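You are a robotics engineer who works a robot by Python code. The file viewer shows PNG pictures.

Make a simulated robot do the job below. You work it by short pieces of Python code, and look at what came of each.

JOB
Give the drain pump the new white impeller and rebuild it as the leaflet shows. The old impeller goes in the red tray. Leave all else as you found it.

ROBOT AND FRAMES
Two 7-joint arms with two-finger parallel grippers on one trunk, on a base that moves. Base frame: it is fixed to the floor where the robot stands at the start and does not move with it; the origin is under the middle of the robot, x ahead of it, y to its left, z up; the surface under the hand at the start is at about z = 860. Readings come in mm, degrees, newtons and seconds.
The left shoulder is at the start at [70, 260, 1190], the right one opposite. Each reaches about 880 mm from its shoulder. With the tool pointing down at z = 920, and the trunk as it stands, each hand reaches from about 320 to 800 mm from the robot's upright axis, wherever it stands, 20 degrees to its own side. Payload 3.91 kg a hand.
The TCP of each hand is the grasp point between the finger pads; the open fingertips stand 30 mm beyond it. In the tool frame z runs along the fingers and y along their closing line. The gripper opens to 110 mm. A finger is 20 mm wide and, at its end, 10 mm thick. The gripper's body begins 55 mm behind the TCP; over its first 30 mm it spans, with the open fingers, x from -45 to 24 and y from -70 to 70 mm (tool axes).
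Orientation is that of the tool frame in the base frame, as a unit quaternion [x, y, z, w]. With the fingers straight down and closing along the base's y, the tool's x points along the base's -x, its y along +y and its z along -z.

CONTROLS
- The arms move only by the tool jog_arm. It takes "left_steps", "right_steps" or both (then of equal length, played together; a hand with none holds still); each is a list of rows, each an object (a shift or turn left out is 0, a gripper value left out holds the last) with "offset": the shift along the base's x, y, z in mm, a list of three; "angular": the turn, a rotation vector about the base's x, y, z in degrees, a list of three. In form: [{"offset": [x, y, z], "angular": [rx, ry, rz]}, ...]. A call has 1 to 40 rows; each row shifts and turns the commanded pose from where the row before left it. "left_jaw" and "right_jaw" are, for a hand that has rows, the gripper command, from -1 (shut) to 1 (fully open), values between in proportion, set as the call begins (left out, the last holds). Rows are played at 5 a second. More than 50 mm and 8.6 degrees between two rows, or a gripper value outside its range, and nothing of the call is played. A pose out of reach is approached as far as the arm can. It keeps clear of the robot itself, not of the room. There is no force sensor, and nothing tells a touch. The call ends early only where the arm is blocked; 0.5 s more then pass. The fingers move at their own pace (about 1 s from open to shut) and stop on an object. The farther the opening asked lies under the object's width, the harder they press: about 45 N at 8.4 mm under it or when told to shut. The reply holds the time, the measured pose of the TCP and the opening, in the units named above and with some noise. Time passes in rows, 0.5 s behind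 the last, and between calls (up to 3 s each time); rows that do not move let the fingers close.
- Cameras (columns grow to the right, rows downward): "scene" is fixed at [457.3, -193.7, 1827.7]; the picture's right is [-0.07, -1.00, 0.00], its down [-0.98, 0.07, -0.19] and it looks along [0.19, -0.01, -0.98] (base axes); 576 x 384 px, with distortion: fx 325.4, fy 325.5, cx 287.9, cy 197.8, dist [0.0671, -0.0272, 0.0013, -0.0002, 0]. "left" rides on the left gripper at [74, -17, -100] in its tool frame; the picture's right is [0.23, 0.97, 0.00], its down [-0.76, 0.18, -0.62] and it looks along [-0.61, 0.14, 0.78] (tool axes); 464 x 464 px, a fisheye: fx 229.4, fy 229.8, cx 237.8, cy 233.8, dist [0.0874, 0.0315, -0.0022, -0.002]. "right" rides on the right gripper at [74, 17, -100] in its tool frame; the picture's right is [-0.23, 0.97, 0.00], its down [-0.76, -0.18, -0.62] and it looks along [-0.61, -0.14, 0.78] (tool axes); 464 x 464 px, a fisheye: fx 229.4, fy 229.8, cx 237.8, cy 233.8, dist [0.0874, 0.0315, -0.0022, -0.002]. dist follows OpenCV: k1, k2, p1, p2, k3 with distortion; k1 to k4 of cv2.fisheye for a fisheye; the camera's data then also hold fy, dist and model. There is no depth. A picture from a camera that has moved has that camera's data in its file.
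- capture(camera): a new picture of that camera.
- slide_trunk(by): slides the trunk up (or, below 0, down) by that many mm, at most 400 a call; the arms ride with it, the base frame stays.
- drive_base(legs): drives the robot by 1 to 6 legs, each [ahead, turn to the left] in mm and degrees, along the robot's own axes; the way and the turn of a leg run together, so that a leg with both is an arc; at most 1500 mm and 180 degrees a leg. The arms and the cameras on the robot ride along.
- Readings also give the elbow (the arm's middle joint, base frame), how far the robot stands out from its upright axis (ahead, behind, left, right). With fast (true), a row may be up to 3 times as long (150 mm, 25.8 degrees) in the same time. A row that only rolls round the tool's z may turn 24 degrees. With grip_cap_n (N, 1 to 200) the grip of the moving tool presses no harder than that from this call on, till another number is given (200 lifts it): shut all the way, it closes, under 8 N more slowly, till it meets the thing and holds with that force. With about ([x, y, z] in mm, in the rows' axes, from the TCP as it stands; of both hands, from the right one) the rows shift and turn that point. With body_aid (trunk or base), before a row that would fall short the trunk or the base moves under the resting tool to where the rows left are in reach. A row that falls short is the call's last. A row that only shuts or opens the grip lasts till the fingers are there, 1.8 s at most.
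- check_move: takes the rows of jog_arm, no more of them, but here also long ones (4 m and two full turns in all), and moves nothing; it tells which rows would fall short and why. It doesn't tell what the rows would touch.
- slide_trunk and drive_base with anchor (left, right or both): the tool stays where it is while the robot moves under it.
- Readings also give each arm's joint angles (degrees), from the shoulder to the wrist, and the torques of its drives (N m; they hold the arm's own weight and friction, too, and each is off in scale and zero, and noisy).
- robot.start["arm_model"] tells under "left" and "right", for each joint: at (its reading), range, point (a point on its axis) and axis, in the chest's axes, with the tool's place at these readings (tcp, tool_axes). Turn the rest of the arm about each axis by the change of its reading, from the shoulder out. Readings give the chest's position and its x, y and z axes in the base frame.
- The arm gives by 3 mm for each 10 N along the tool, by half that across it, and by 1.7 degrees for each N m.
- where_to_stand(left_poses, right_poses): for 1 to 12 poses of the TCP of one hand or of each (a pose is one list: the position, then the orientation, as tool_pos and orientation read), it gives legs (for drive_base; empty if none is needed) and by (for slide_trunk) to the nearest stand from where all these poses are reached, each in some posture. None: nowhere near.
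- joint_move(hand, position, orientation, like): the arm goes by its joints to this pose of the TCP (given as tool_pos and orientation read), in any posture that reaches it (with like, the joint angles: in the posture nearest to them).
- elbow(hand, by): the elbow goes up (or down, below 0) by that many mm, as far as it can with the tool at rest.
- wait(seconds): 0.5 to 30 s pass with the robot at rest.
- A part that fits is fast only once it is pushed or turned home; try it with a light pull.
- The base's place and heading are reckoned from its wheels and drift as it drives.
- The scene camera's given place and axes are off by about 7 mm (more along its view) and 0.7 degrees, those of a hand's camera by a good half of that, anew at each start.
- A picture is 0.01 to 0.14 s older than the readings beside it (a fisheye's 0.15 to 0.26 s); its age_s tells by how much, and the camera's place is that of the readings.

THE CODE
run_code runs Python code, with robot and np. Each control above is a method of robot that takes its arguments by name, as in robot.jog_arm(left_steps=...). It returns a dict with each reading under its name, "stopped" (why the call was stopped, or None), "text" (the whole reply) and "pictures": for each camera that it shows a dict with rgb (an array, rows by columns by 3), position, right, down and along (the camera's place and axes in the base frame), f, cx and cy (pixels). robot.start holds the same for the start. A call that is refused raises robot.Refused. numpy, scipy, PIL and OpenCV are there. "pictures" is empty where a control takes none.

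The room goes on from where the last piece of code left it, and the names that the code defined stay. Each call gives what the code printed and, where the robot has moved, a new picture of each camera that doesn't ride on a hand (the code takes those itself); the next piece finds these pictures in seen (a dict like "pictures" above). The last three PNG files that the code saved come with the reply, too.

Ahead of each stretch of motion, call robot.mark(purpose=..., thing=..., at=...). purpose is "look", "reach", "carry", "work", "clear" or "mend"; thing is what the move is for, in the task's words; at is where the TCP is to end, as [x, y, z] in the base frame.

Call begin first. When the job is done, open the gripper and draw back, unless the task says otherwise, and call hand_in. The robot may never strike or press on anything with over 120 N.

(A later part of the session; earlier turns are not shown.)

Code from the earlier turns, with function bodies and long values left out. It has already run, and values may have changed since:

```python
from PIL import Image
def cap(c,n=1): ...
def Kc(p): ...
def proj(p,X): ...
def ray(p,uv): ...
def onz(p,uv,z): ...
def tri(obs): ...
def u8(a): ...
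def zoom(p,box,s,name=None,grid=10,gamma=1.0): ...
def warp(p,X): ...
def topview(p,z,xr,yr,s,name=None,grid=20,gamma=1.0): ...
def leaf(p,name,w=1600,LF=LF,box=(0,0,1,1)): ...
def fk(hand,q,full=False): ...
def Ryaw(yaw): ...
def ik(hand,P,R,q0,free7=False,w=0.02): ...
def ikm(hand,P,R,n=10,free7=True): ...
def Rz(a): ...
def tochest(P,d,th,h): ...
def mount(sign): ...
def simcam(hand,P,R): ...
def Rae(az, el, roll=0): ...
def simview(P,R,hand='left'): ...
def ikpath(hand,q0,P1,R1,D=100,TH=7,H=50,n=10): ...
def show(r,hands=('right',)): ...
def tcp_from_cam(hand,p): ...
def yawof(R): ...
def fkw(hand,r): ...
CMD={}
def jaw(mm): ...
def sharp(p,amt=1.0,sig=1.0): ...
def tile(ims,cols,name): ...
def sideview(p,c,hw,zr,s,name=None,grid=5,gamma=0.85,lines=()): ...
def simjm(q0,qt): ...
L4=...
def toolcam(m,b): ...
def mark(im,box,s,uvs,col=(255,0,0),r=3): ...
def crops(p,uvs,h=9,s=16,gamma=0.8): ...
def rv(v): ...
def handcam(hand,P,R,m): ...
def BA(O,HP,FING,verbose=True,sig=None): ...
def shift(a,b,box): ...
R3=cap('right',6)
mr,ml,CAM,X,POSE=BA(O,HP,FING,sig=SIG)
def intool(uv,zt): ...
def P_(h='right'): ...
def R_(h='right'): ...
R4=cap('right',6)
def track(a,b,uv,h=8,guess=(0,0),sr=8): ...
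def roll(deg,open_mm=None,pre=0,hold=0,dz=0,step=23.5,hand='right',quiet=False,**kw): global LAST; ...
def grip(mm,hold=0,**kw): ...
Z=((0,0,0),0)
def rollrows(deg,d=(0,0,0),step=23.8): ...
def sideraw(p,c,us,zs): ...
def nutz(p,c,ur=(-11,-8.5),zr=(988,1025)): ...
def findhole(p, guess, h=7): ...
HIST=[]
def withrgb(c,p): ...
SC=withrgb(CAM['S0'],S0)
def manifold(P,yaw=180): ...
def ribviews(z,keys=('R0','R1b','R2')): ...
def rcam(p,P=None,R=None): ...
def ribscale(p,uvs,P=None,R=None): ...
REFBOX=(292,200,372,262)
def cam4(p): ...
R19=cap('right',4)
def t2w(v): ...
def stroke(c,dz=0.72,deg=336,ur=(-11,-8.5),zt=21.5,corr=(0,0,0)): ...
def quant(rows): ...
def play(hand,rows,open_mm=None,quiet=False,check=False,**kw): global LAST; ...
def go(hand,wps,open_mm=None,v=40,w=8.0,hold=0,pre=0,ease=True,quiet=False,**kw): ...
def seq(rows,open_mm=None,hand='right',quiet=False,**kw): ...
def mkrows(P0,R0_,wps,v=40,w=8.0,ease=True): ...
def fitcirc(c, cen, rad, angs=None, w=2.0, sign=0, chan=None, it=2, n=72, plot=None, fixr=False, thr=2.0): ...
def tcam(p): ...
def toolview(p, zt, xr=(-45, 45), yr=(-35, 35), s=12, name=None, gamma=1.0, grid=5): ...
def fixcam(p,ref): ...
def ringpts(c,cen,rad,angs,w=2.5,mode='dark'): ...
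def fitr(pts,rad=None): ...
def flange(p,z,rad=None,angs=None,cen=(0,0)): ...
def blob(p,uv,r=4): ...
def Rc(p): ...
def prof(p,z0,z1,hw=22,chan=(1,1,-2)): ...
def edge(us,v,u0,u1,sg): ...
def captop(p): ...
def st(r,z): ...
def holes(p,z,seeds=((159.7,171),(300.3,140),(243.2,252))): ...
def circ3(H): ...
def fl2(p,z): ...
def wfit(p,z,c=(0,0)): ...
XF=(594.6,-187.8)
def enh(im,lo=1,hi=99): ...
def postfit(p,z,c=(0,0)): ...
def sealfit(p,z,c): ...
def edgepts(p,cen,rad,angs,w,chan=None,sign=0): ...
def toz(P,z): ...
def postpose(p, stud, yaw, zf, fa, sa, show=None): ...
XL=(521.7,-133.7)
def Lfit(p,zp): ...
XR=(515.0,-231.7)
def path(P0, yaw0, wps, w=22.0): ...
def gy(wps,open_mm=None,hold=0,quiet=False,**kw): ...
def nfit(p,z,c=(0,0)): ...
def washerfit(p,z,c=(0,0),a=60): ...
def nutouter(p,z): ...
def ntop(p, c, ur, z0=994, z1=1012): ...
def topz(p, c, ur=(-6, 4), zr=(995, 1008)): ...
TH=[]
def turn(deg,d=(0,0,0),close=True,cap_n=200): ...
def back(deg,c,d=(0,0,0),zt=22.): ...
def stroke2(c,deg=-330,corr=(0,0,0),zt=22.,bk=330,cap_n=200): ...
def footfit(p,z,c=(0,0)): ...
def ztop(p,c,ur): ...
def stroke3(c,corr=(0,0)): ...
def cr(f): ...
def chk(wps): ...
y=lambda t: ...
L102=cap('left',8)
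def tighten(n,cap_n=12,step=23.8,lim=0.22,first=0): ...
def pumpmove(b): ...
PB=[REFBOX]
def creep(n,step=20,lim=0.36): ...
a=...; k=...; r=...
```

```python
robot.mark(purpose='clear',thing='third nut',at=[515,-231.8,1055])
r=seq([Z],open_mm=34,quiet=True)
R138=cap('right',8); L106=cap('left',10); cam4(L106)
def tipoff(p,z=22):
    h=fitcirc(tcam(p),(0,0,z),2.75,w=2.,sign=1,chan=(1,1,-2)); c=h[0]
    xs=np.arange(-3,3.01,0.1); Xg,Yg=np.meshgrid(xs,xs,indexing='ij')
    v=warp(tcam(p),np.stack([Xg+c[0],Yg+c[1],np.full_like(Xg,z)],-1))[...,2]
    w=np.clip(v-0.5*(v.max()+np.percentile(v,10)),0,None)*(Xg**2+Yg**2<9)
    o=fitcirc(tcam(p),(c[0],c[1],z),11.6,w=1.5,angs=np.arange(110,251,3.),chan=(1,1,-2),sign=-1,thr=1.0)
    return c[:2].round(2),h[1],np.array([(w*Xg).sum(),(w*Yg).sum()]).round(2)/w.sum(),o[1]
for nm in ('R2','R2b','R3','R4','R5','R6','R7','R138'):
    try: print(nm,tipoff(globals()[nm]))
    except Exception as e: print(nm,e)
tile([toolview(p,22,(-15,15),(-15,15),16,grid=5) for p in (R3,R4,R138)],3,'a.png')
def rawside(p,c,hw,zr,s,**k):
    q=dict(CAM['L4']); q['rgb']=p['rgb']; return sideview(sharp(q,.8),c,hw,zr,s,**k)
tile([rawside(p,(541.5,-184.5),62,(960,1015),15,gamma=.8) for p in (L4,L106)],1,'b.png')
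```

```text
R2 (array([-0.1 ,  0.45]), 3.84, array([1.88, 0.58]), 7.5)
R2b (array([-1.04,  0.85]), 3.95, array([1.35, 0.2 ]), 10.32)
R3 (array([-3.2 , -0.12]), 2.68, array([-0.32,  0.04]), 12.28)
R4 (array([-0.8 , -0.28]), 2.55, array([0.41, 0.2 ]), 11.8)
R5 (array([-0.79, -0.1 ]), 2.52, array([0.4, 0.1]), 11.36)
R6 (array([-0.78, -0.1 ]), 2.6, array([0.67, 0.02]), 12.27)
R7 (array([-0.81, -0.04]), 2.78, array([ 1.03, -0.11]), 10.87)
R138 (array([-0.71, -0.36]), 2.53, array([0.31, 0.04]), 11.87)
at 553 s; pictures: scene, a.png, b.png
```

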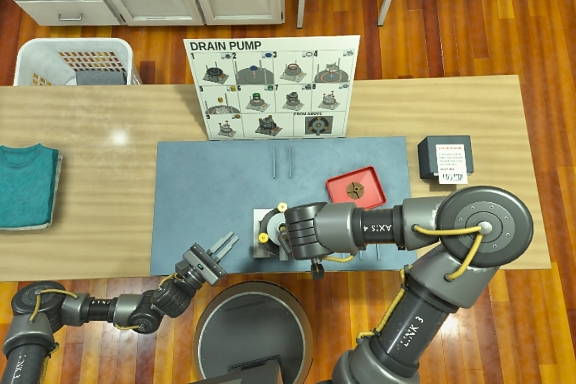

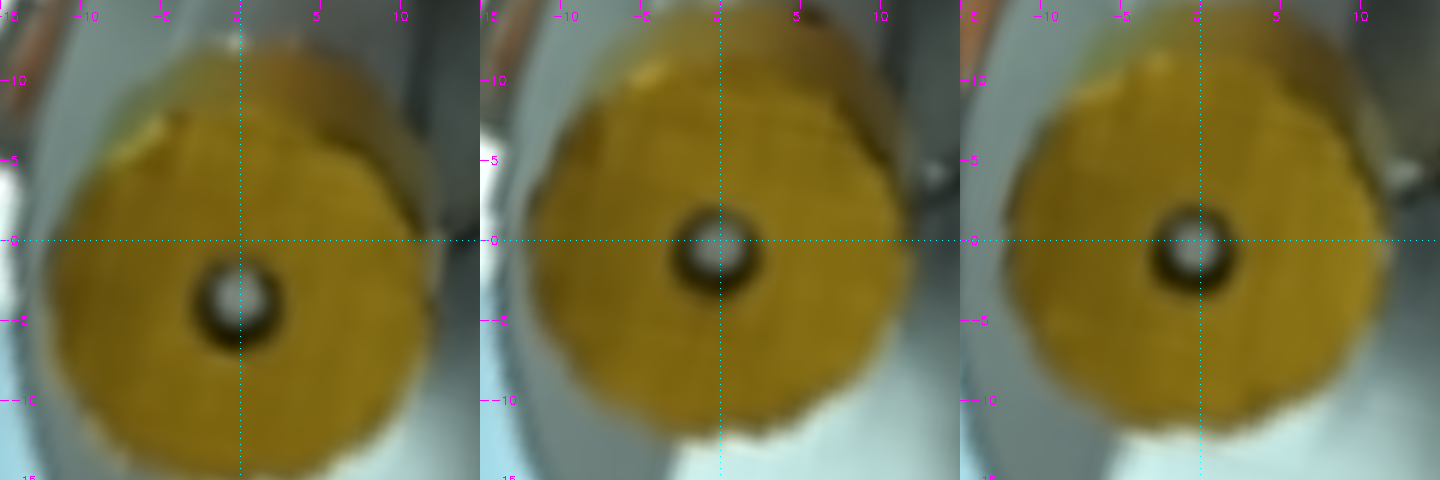

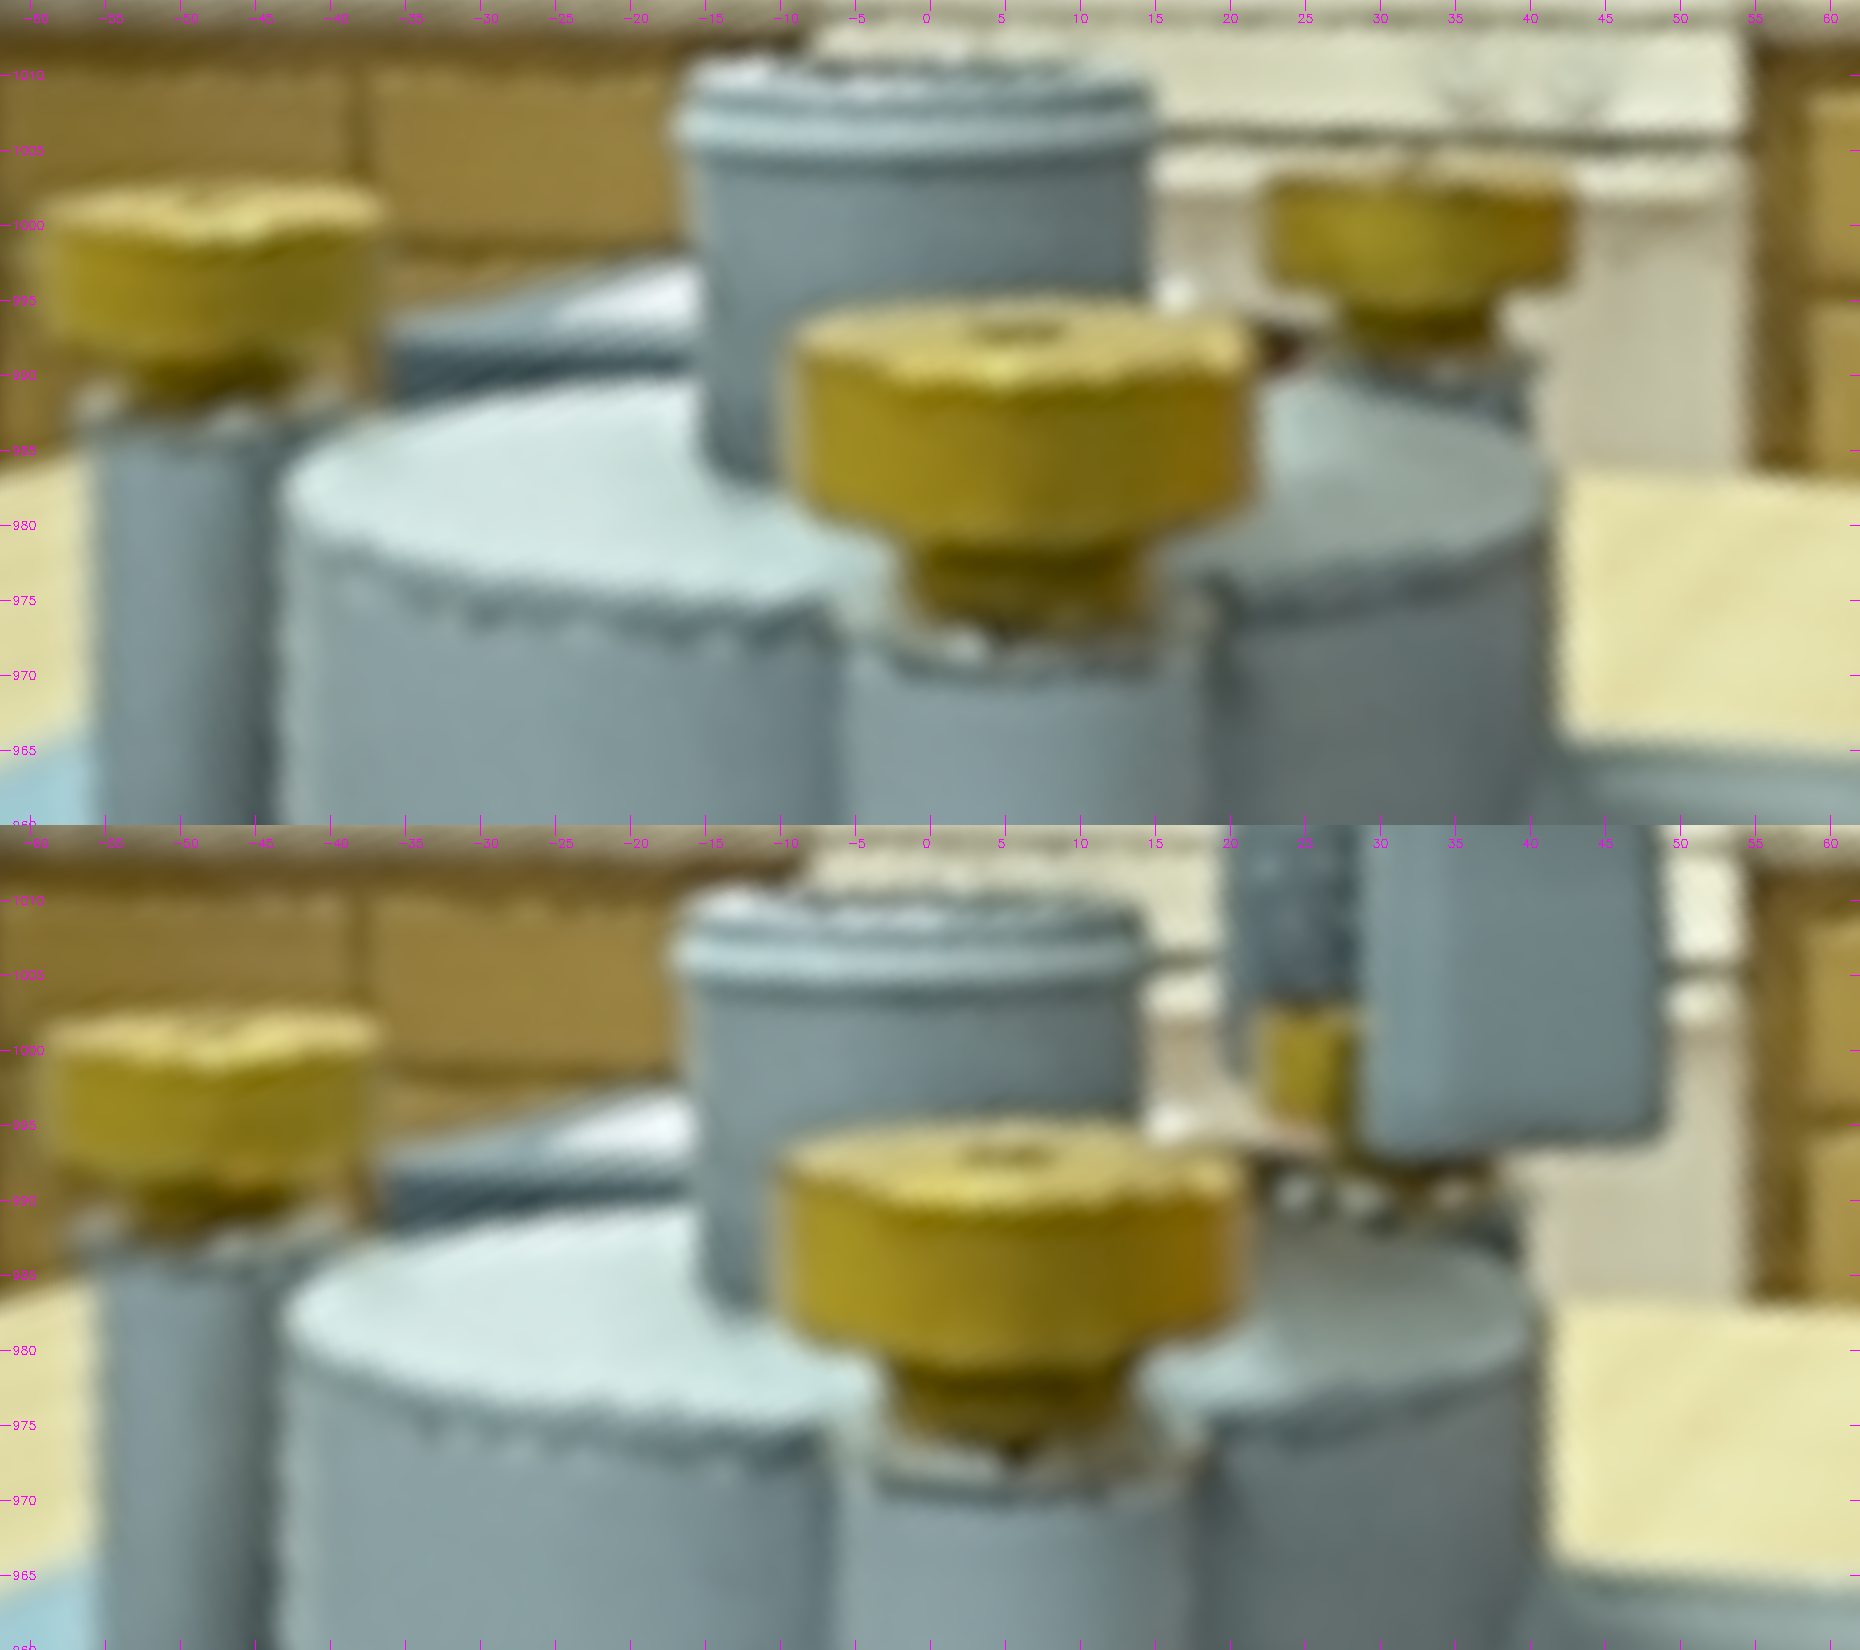

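```python
def yaw_now():
    R=R_(); return float(np.degrees(np.arctan2(-R[1,0],-R[0,0])))%360
y0=yaw_now(); print(y0)
robot.mark(purpose='reach',thing='first nut',at=[595.4,-188.1,1024.6])
P=P_().copy()
r=gy([((P[0],P[1],1046),y0+14,13),((535,-224,1056),y0+28,25),((580,-198,1054),y0+50,30),((595.4,-188.1,1045),y0+64,14),((595.4,-188.1,1024.8),y0+86,9)],open_mm=34,quiet=True)
f=back(345-yaw_now(),XF)
print(tipoff(TH[-1][0]))
for k in range(16,30):
    p=globals()[f'R{k}']
    try: print(k,np.round(p['position']),tipoff(p))
    except Exception as e: print(k,e)
for k in range(len(HIST)): print('H',k,tipoff(HIST[k][3]))
toolview(TH[-1][0],22,(-15,15),(-15,15),16,'a.png',grid=5);
```

```text
25.64999999999991
back 233.35000000000008 read [596.3, -188.0, 1026.1] j7 -166.7 tq [18.25, -2.07, 4.39, -2.19, 0.33, -0.12, 0.1] hole (array([ 0.52, -0.33, 22.  ]), 2.79, 72, 72) outer (array([ 0.71, -0.25, 22.  ]), 11.5, 36, 45) sh [-0.21 -0.35]
(array([ 0.96, -0.1 ]), 2.14, array([ 0.24, -0.  ]), 11.09)
16 [ 415. -524. 1004.] (array([-0.21,  0.03]), 2.9, array([ 0.4 , -0.67]), 11.05)
17 [ 415. -525. 1005.] (array([0.02, 0.2 ]), 2.83, array([0.01, 1.34]), 11.81)
18 [ 415. -524. 1050.] (array([-2777.42, -4445.58]), 5246.4, array([ 1.72, -1.13]), 36.65)
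19 [ 449. -162. 1126.] (array([-1.06, -1.41]), 2.44, array([0.49, 0.09]), 11.78)
20 [ 536.  -61. 1129.] (array([-1.12, -0.48]), 2.83, array([0.51, 2.9 ]), 12.98)
21 [ 551. -538. 1019.] (array([-1.45, -0.4 ]), 2.67, array([-0.53, -0.47]), 11.89)
22 [ 552. -537. 1002.] (array([-1.52, -0.36]), 2.76, array([-0.61,  1.27]), 12.01)
23 [ 552. -537. 1002.] (array([-1.03, -0.13]), 2.75, array([-0.76,  2.19]), 11.85)
24 [ 521. -187. 1127.] (array([ 1.34, -0.34]), 2.38, array([0.11, 0.14]), 11.31)
25 [ 578. -115. 1132.] (array([-2.17, -0.02]), 1.78, array([-2.48, -0.91]), 11.0)
26 [ 617. -425. 1006.] (array([-0.69,  0.11]), 2.93, array([ 0.38, -0.35]), 11.11)
27 [ 617. -425. 1006.] (array([-0.68,  0.06]), 2.89, array([ 0.31, -0.3 ]), 11.84)
28 [ 530. -211. 1119.] (array([-0.2 ,  3.75]), 4.8, array([0.58, 1.15]), 8.13)
29 [ 530. -211. 1116.] (array([ 3.63, -9.54]), 10.54, array([-0.17,  2.35]), 13.73)
H 0 (array([-0.77, -0.27]), 2.53, array([ 1.85, -0.71]), 12.16)
H 1 (array([-1.58, -0.49]), 2.51, array([ 0.  , -1.51]), 11.92)
H 2 (array([-0.09, -1.  ]), 2.65, array([ 0.45, -0.72]), 11.95)
H 3 (array([-0.63,  0.63]), 2.53, array([0.77, 0.25]), 11.62)
H 4 (array([-0.43,  1.06]), 2.55, array([1.43, 0.07]), 11.69)
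H 5 (array([-1.51,  1.06]), 2.66, array([1.72, 0.54]), 11.71)
H 6 (array([-1.39,  0.59]), 2.58, array([1.23, 0.85]), 11.89)
H 7 (array([-0.04,  0.91]), 2.48, array([1.05, 0.58]), 11.49)
H 8 (array([-0.24,  0.31]), 2.54, array([1.7 , 0.39]), 11.59)
H 9 (array([-0.2 ,  0.13]), 2.49, array([2.63, 0.68]), 11.51)
H 10 (array([-0.12,  0.11]), 2.44, array([2.51, 1.25]), 11.26)
at 559 s; pictures: scene, a.png
```

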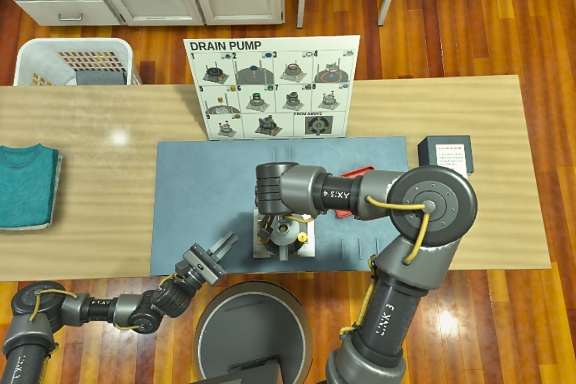

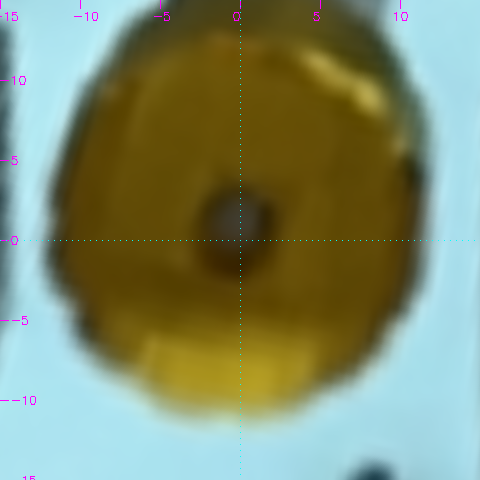

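```python
robot.mark(purpose='work',thing='first nut tightened',at=[595.0,-188.1,1024.2])
def final(first,lim=0.39):
    r=seq([Z]+rollrows(-first,(0,0,-0.4)),open_mm=0,grip_cap_n=28,quiet=True); tot=first
    print(tot,r['right_opening'],r['right_joint angles'][6],r['right_joint torques'])
    while r['right_joint torques'][6]<lim and r['right_joint angles'][6]<158:
        t=r['right_joint torques'][6]; step=47 if t<0.18 else (23.5 if t<0.3 else 15)
        step=min(step,166-r['right_joint angles'][6])
        rows=[((0,0,-0.05),-step/2)]*2 if step>23.8 else [((0,0,0),-step)]
        r=seq(rows,quiet=True); tot+=step; b=cap('left',2); cam4(b)
        print(tot,r['right_opening'],r['right_joint angles'][6],r['right_joint torques'],b['sh'])
        if np.abs(b['sh']-[-0.5,-0.3]).max()>1.6: break
    return tot,r
tot,r=final(120)
a=cap('right',4); print(tipoff(a)); toolview(a,22,(-15,15),(-15,15),16,'a.png',grid=5);
```

```text
120 22.5 -47.5 [19.51, -2.17, 6.42, -2.85, 0.87, -0.16, 0.22]
143.5 22.5 -23.9 [20.38, -2.42, 6.64, -2.8, 0.8, -0.21, 0.25] [-0.33 -0.11]
167.0 22.5 -0.5 [18.93, -3.24, 5.88, -2.93, 0.79, -0.21, 0.32] [-0.71 -0.37]
182.0 22.5 14.3 [19.56, -2.24, 6.72, -2.83, 1.02, -0.13, 0.32] [-0.33 -0.17]
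197.0 22.5 29.2 [19.78, -2.83, 6.64, -3.12, 0.64, -0.17, 0.35] [-0.36 -0.17]
212.0 22.5 44.3 [20.14, -1.38, 5.56, -2.61, 0.11, -0.22, 0.12] [-0.33 -0.23]
259.0 22.5 91.0 [19.91, -1.83, 5.66, -2.83, -0.2, -0.37, 0.33] [-0.27 -0.22]
274.0 22.5 106.2 [20.08, -2.26, 5.71, -2.86, 0.04, -0.2, 0.4] [-0.42 -0.4 ]
(array([ 0.38, -0.02]), 2.49, array([0.36, 0.08]), 11.27)
at 567 s; pictures: scene, a.png
```

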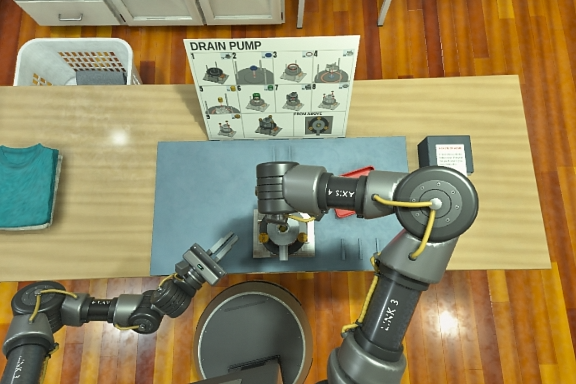

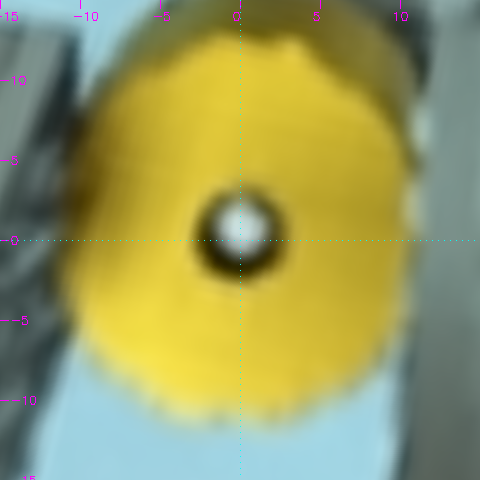

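```python
r=seq([((0,0,-0.4),-20)],quiet=True); print(r['right_opening'],r['right_joint angles'][6],r['right_joint torques'])
robot.mark(purpose='clear',thing='first nut',at=[595.4,-188.1,1050])
r=seq([Z],open_mm=34,quiet=True)
R139=cap('right',6); print(tipoff(R139))
y0=yaw_now(); print(y0)
robot.mark(purpose='reach',thing='second nut',at=[522.1,-134,1024.2])
P=P_().copy()
r=gy([((P[0],P[1],1046),y0+14,13),((578,-174,1056),y0+28,25),((535,-143,1054),y0+50,30),((522.1,-134,1045),y0+64,14),((522.1,-134,1024.4),y0+86,9)],open_mm=34,quiet=True)
f=back(367-yaw_now(),XL)
print(tipoff(TH[-1][0]))
tile([toolview(p,22,(-15,15),(-15,15),16,grid=5) for p in (R139,R19,TH[-1][0])],3,'a.png')
```

```text
23.6 125.9 [20.19, -1.24, 5.8, -2.88, 0.08, -0.2, 0.41]
(array([0.08, 0.29]), 2.37, array([0.31, 0.17]), 11.39)
51.049999999999876
back 229.95000000000013 read [520.4, -134.1, 1025.5] j7 -167.8 tq [17.69, -0.33, 4.77, -1.66, 0.18, -0.11, 0.13] hole (array([-0.37, -1.14, 22.  ]), 2.93, 65, 72) outer (array([-0.6 , -1.16, 22.  ]), 11.5, 40, 45) sh [-0.3  -0.48]
(array([-0.64, -1.15]), 2.55, array([0.65, 0.02]), 11.25)
at 575 s; pictures: scene, a.png
```

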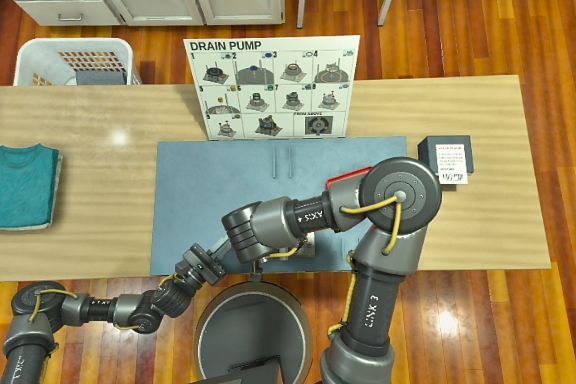

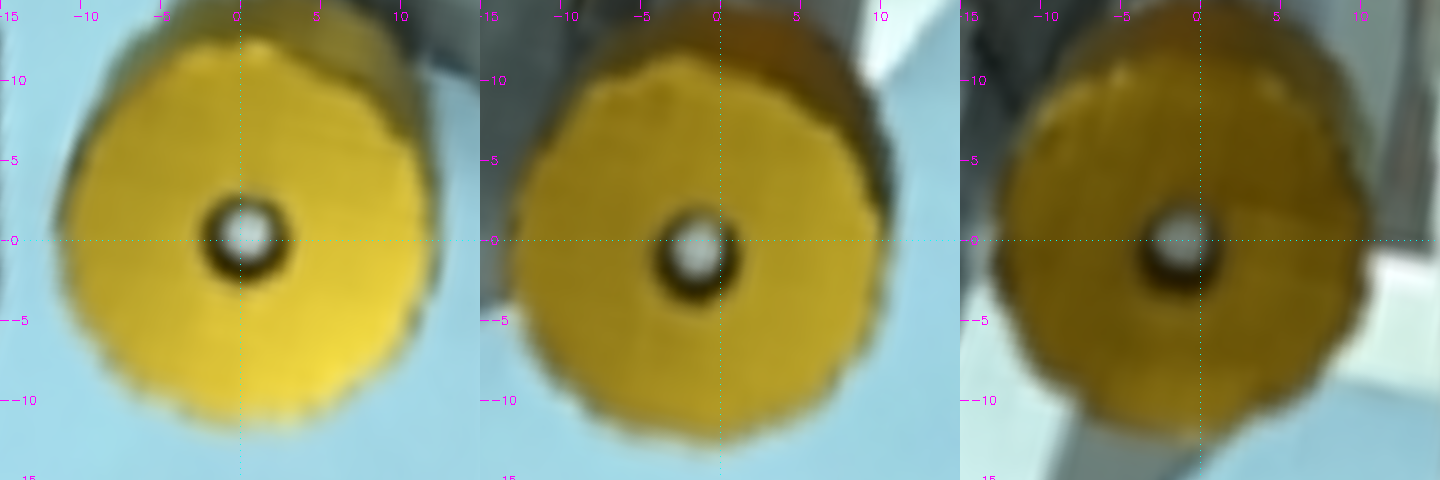

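```python
robot.mark(purpose='work',thing='second nut tightened',at=[521.6,-134.5,1023.8])
seq([(t2w((0,-0.6))+np.array([0,0,-0.3]),0)],quiet=True)
tot,r=final(150)
a=cap('right',4); print(tipoff(a)); toolview(a,22,(-15,15),(-15,15),16,'a.png',grid=5);
```

```text
150 22.1 -17.8 [16.79, -0.31, 3.7, -0.88, -0.3, 0.43, 0.19]
173.5 22.1 5.6 [17.47, -0.77, 3.88, -0.97, -0.33, 0.31, 0.19] [-0.01 -0.42]
197.0 22.1 29.0 [16.67, -0.39, 3.92, -1.12, -0.17, 0.46, 0.22] [-0.06 -0.29]
220.5 22.1 52.5 [16.92, -1.5, 3.97, -1.33, 0.19, 0.46, 0.25] [ 0.12 -0.57]
244.0 22.1 75.8 [17.1, -1.1, 4.26, -1.18, 0.25, 0.34, 0.25] [0. 0.]
267.5 22.1 99.7 [16.49, -1.19, 4.31, -1.15, 0.36, 0.46, 0.31] [0. 0.]
282.5 22.1 114.4 [18.92, -0.55, 4.82, -2.21, -0.01, -0.28, 0.18] [0. 0.]
306.0 22.1 137.6 [18.79, -0.23, 5.04, -2.93, -0.04, -0.21, 0.32] [0. 0.]
321.0 22.1 152.4 [18.76, -0.62, 4.74, -2.84, -0.31, -0.25, 0.34] [0. 0.]
334.6 22.1 166.0 [18.66, 0.0, 5.08, -2.59, -0.08, -0.22, 0.39] [0. 0.]
(array([-0.63, -0.07]), 2.48, array([0.44, 0.15]), 11.61)
at 584 s; pictures: scene, a.png
```

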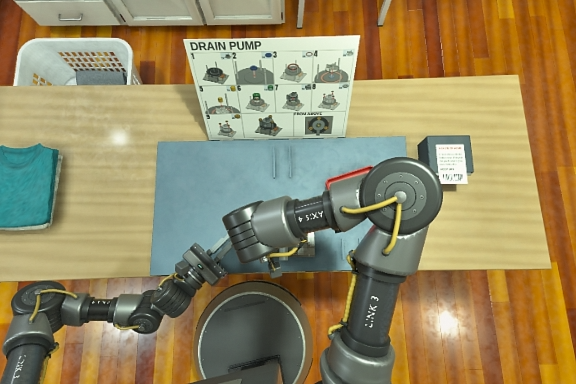

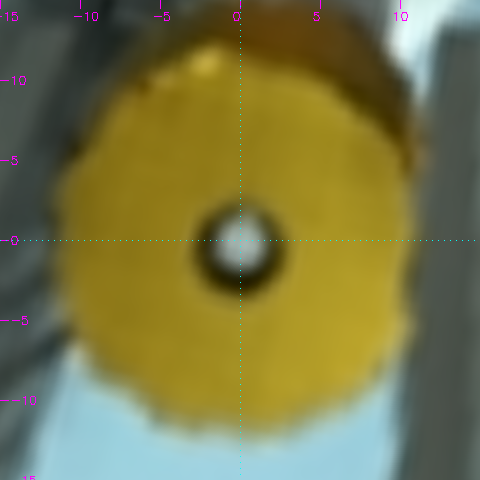

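```python
r=seq([Z]+rollrows(60),open_mm=32,quiet=True)
r=seq([Z],open_mm=0,grip_cap_n=28,quiet=True); o0=r['right_opening']; print(o0,r['right_joint torques'])
for k in range(3):
    r=seq([((0,0,-0.1),-15)],quiet=True); print(r['right_opening'],r['right_joint angles'][6],r['right_joint torques'])
    if r['right_joint torques'][6]>0.41 and k>=1: break
a=cap('right',6); print(tipoff(a)); toolview(a,22,(-15,15),(-15,15),16,'a.png',grid=5);
```

```text
23.7 [17.45, -1.26, 4.6, -0.92, 0.31, 0.31, 0.16]
22.3 121.5 [16.63, -0.32, 3.93, -1.11, 0.24, 0.33, 0.32]
22.5 136.6 [16.96, 0.08, 3.66, -1.18, -0.06, 0.63, 0.41]
22.5 151.0 [17.47, -0.33, 4.34, -1.11, 0.47, 0.49, 0.5]
(array([0.22, 0.05]), 2.42, array([0.42, 0.09]), 11.44)
at 589 s; pictures: scene, a.png
```

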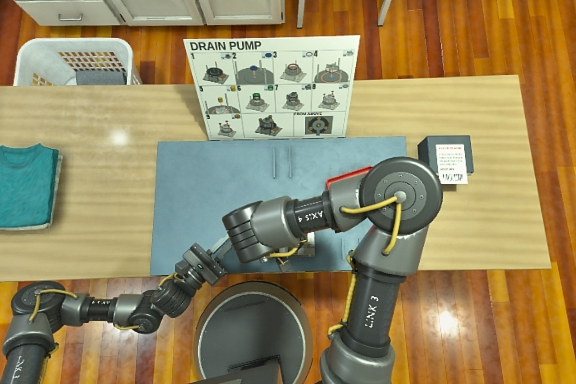

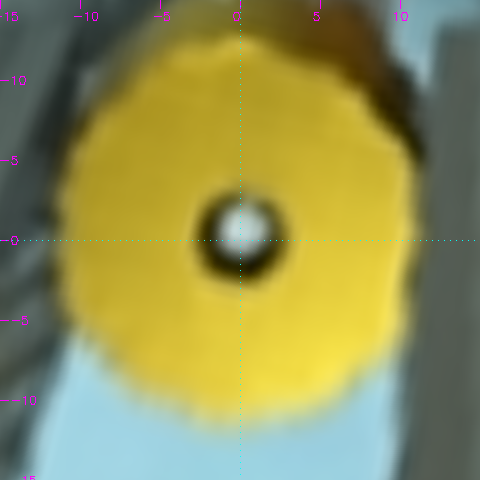

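```python
robot.mark(purpose='clear',thing='rebuilt pump',at=[480,-340,1120])
r=seq([Z,((0,0,7),0),((0,0,14),0),((0,0,18),0)],open_mm=34,grip_cap_n=200,quiet=True)
y0=yaw_now()
r=gy([((518,-160,1100),y0+14,35),((500,-250,1120),y0+36,42),((485,-340,1120),y0+56,40)],open_mm=110,hold=2)
S9=cap('scene',10); L107=cap('left',10); R140=cap('right',6)
tile([rawside(p,(541.5,-184.5),80,(880,1020),6,gamma=.75) for p in (L4,L107)],2,'a.png')
tile([topview(withrgb(CAM['S0'],p),900,(420,860),(-620,120),1.3,grid=50) for p in (SC,S9)],2,'b.png')
Image.fromarray(u8(R140['rgb'])).resize((928,928),Image.BICUBIC).save('c.png')
```

```text
cmd [485.0, -340.0, 1120.0] right t 593.5 [487.5, -339.9, 1121.4] yaw 103.3 z [-0.0, 0.003, -1.0] open 110.0 q [145.6, 62.7, -125.6, 140.3, -82.1, 26.5, 65.4] tq [10.08, -10.94, 4.27, -3.56, 0.11, -0.1, 0.11]
at 594 s; pictures: scene, a.png, b.png, c.png
```

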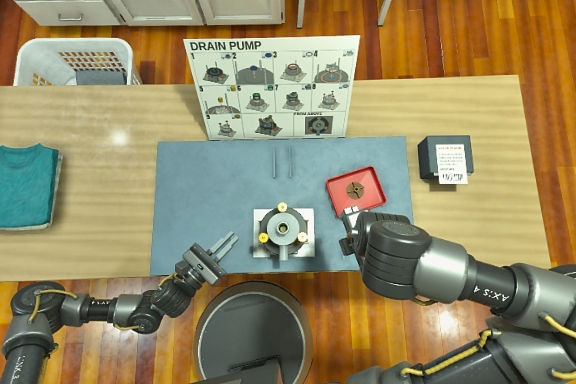

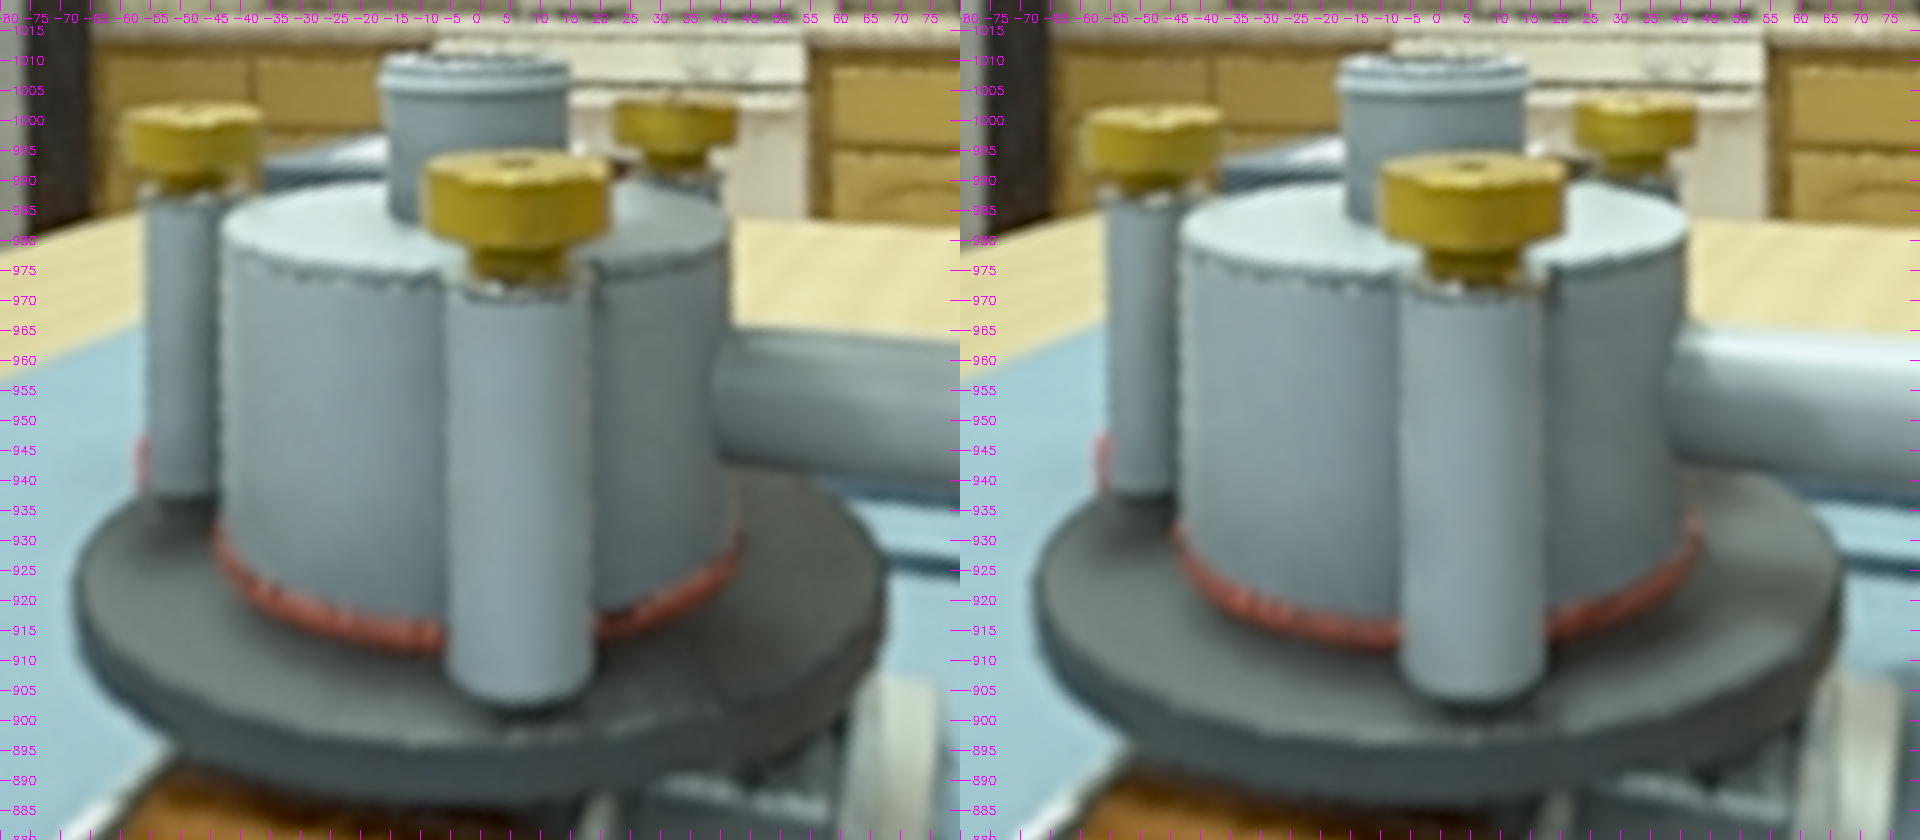

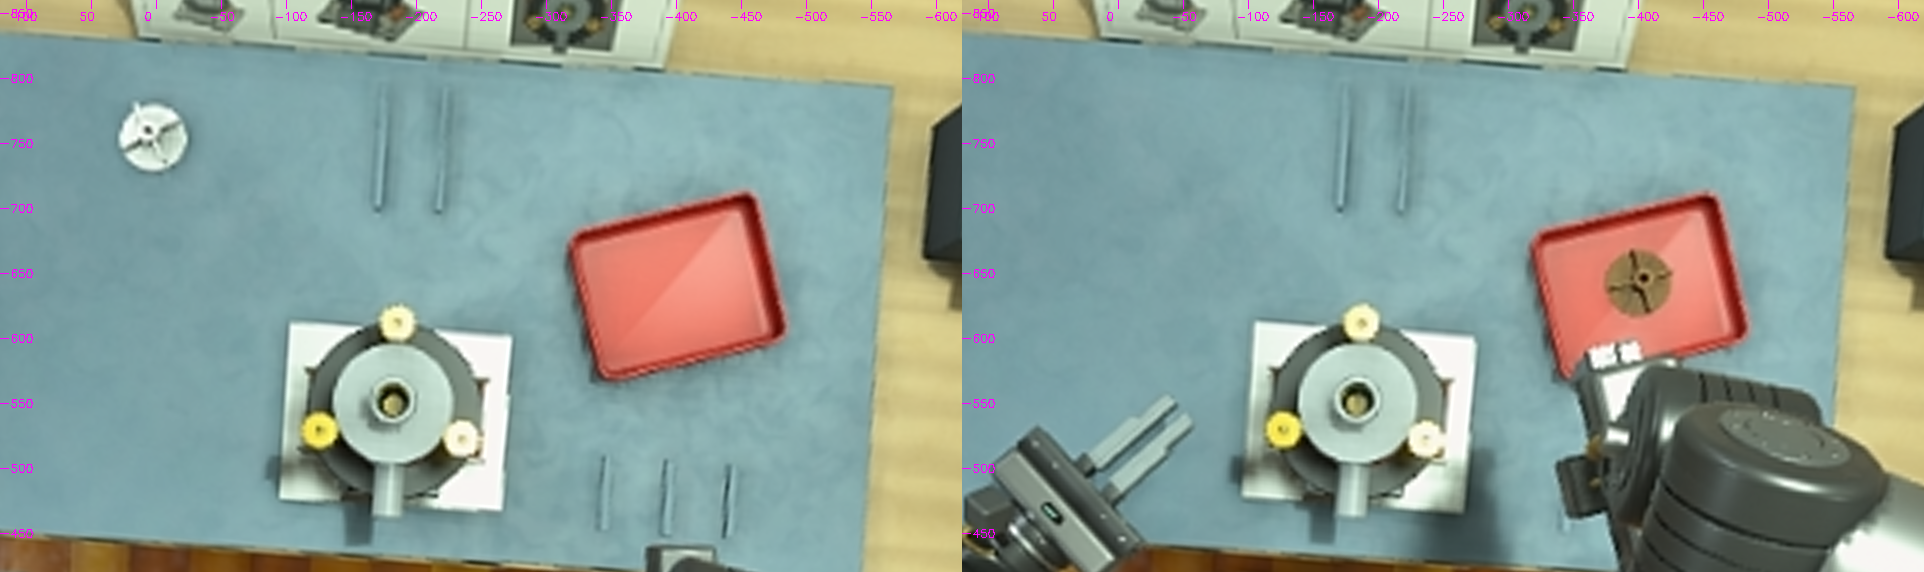

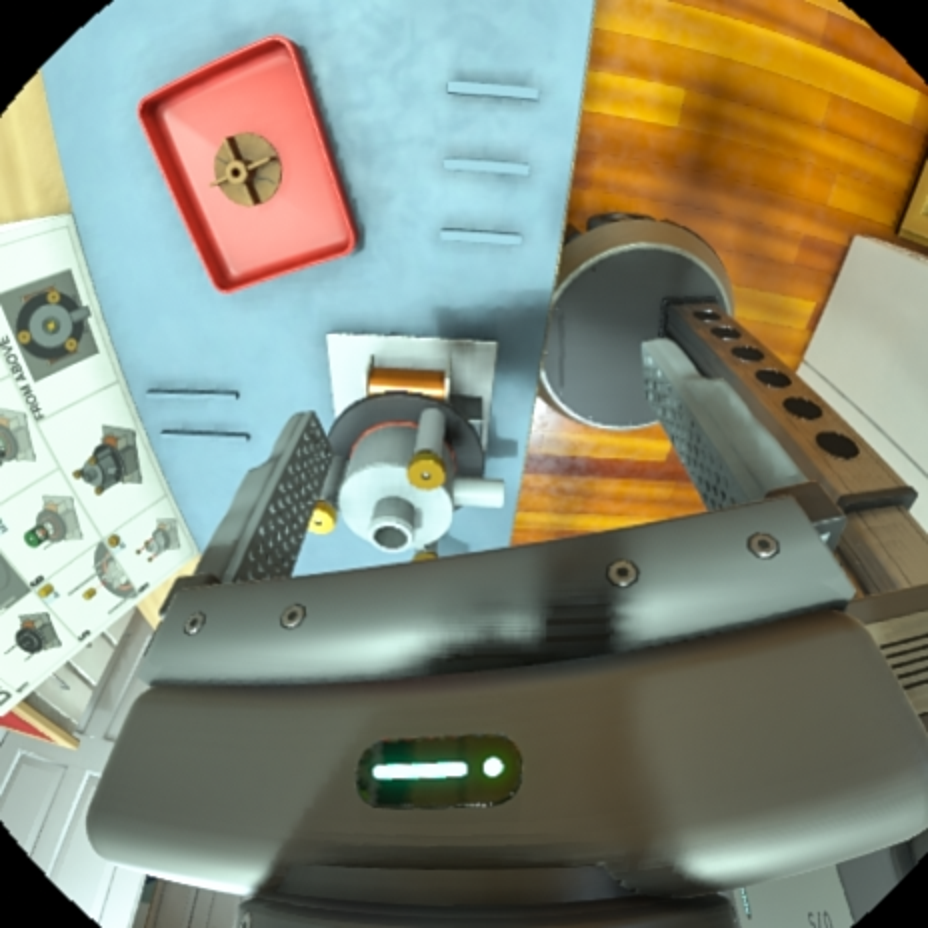

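```python
PL,RL=CMD['left']
T=PL+np.array([-55,75,110.])
robot.mark(purpose='clear',thing='left hand away from the pump',at=[float(x) for x in T])
r=go('left',[(PL+np.array([-28,34,25.]),RL,22),(T,RL,30)],open_mm=110,hold=1)
print(r['stopped'],r['left_tool_pos'],r['left_opening'],r['right_opening'])
S10=cap('scene',8)
zoom(S10,(140,110,480,290),5,'a.png',grid=0);
```

```text
cmd [464.7, 40.5, 1054.0] left t 595.5 [466.3, 39.6, 1049.0] yaw 131.6 z [0.666, -0.739, -0.102] open 109.8 q [30.3, 30.6, -78.2, 143.9, 21.4, -46.5, -156.7] tq [12.0, 1.34, 4.08, 4.93, 0.35, 0.65, 0.04]
None [466.3, 39.6, 1049.0] 109.8 110.0
at 596 s; pictures: scene, a.png
```

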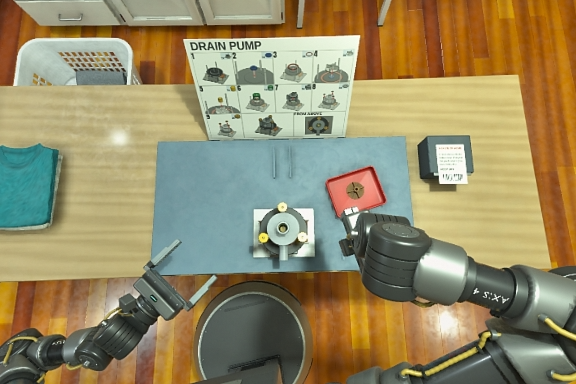

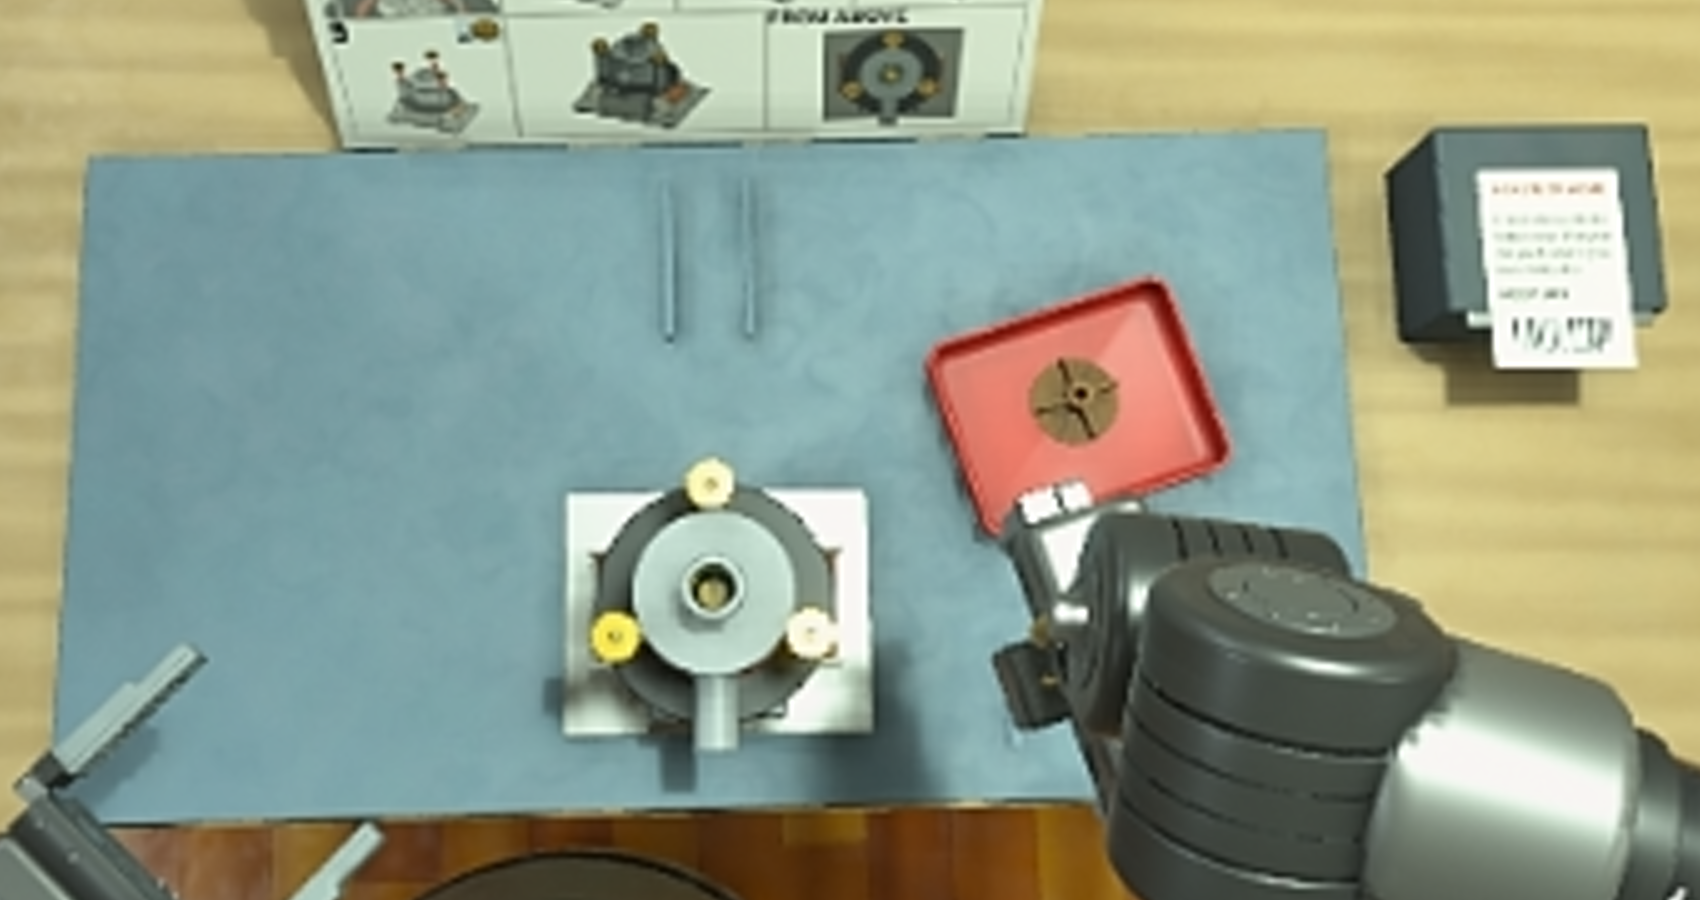

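Request:
hand_in()

```text
Handed in.
```

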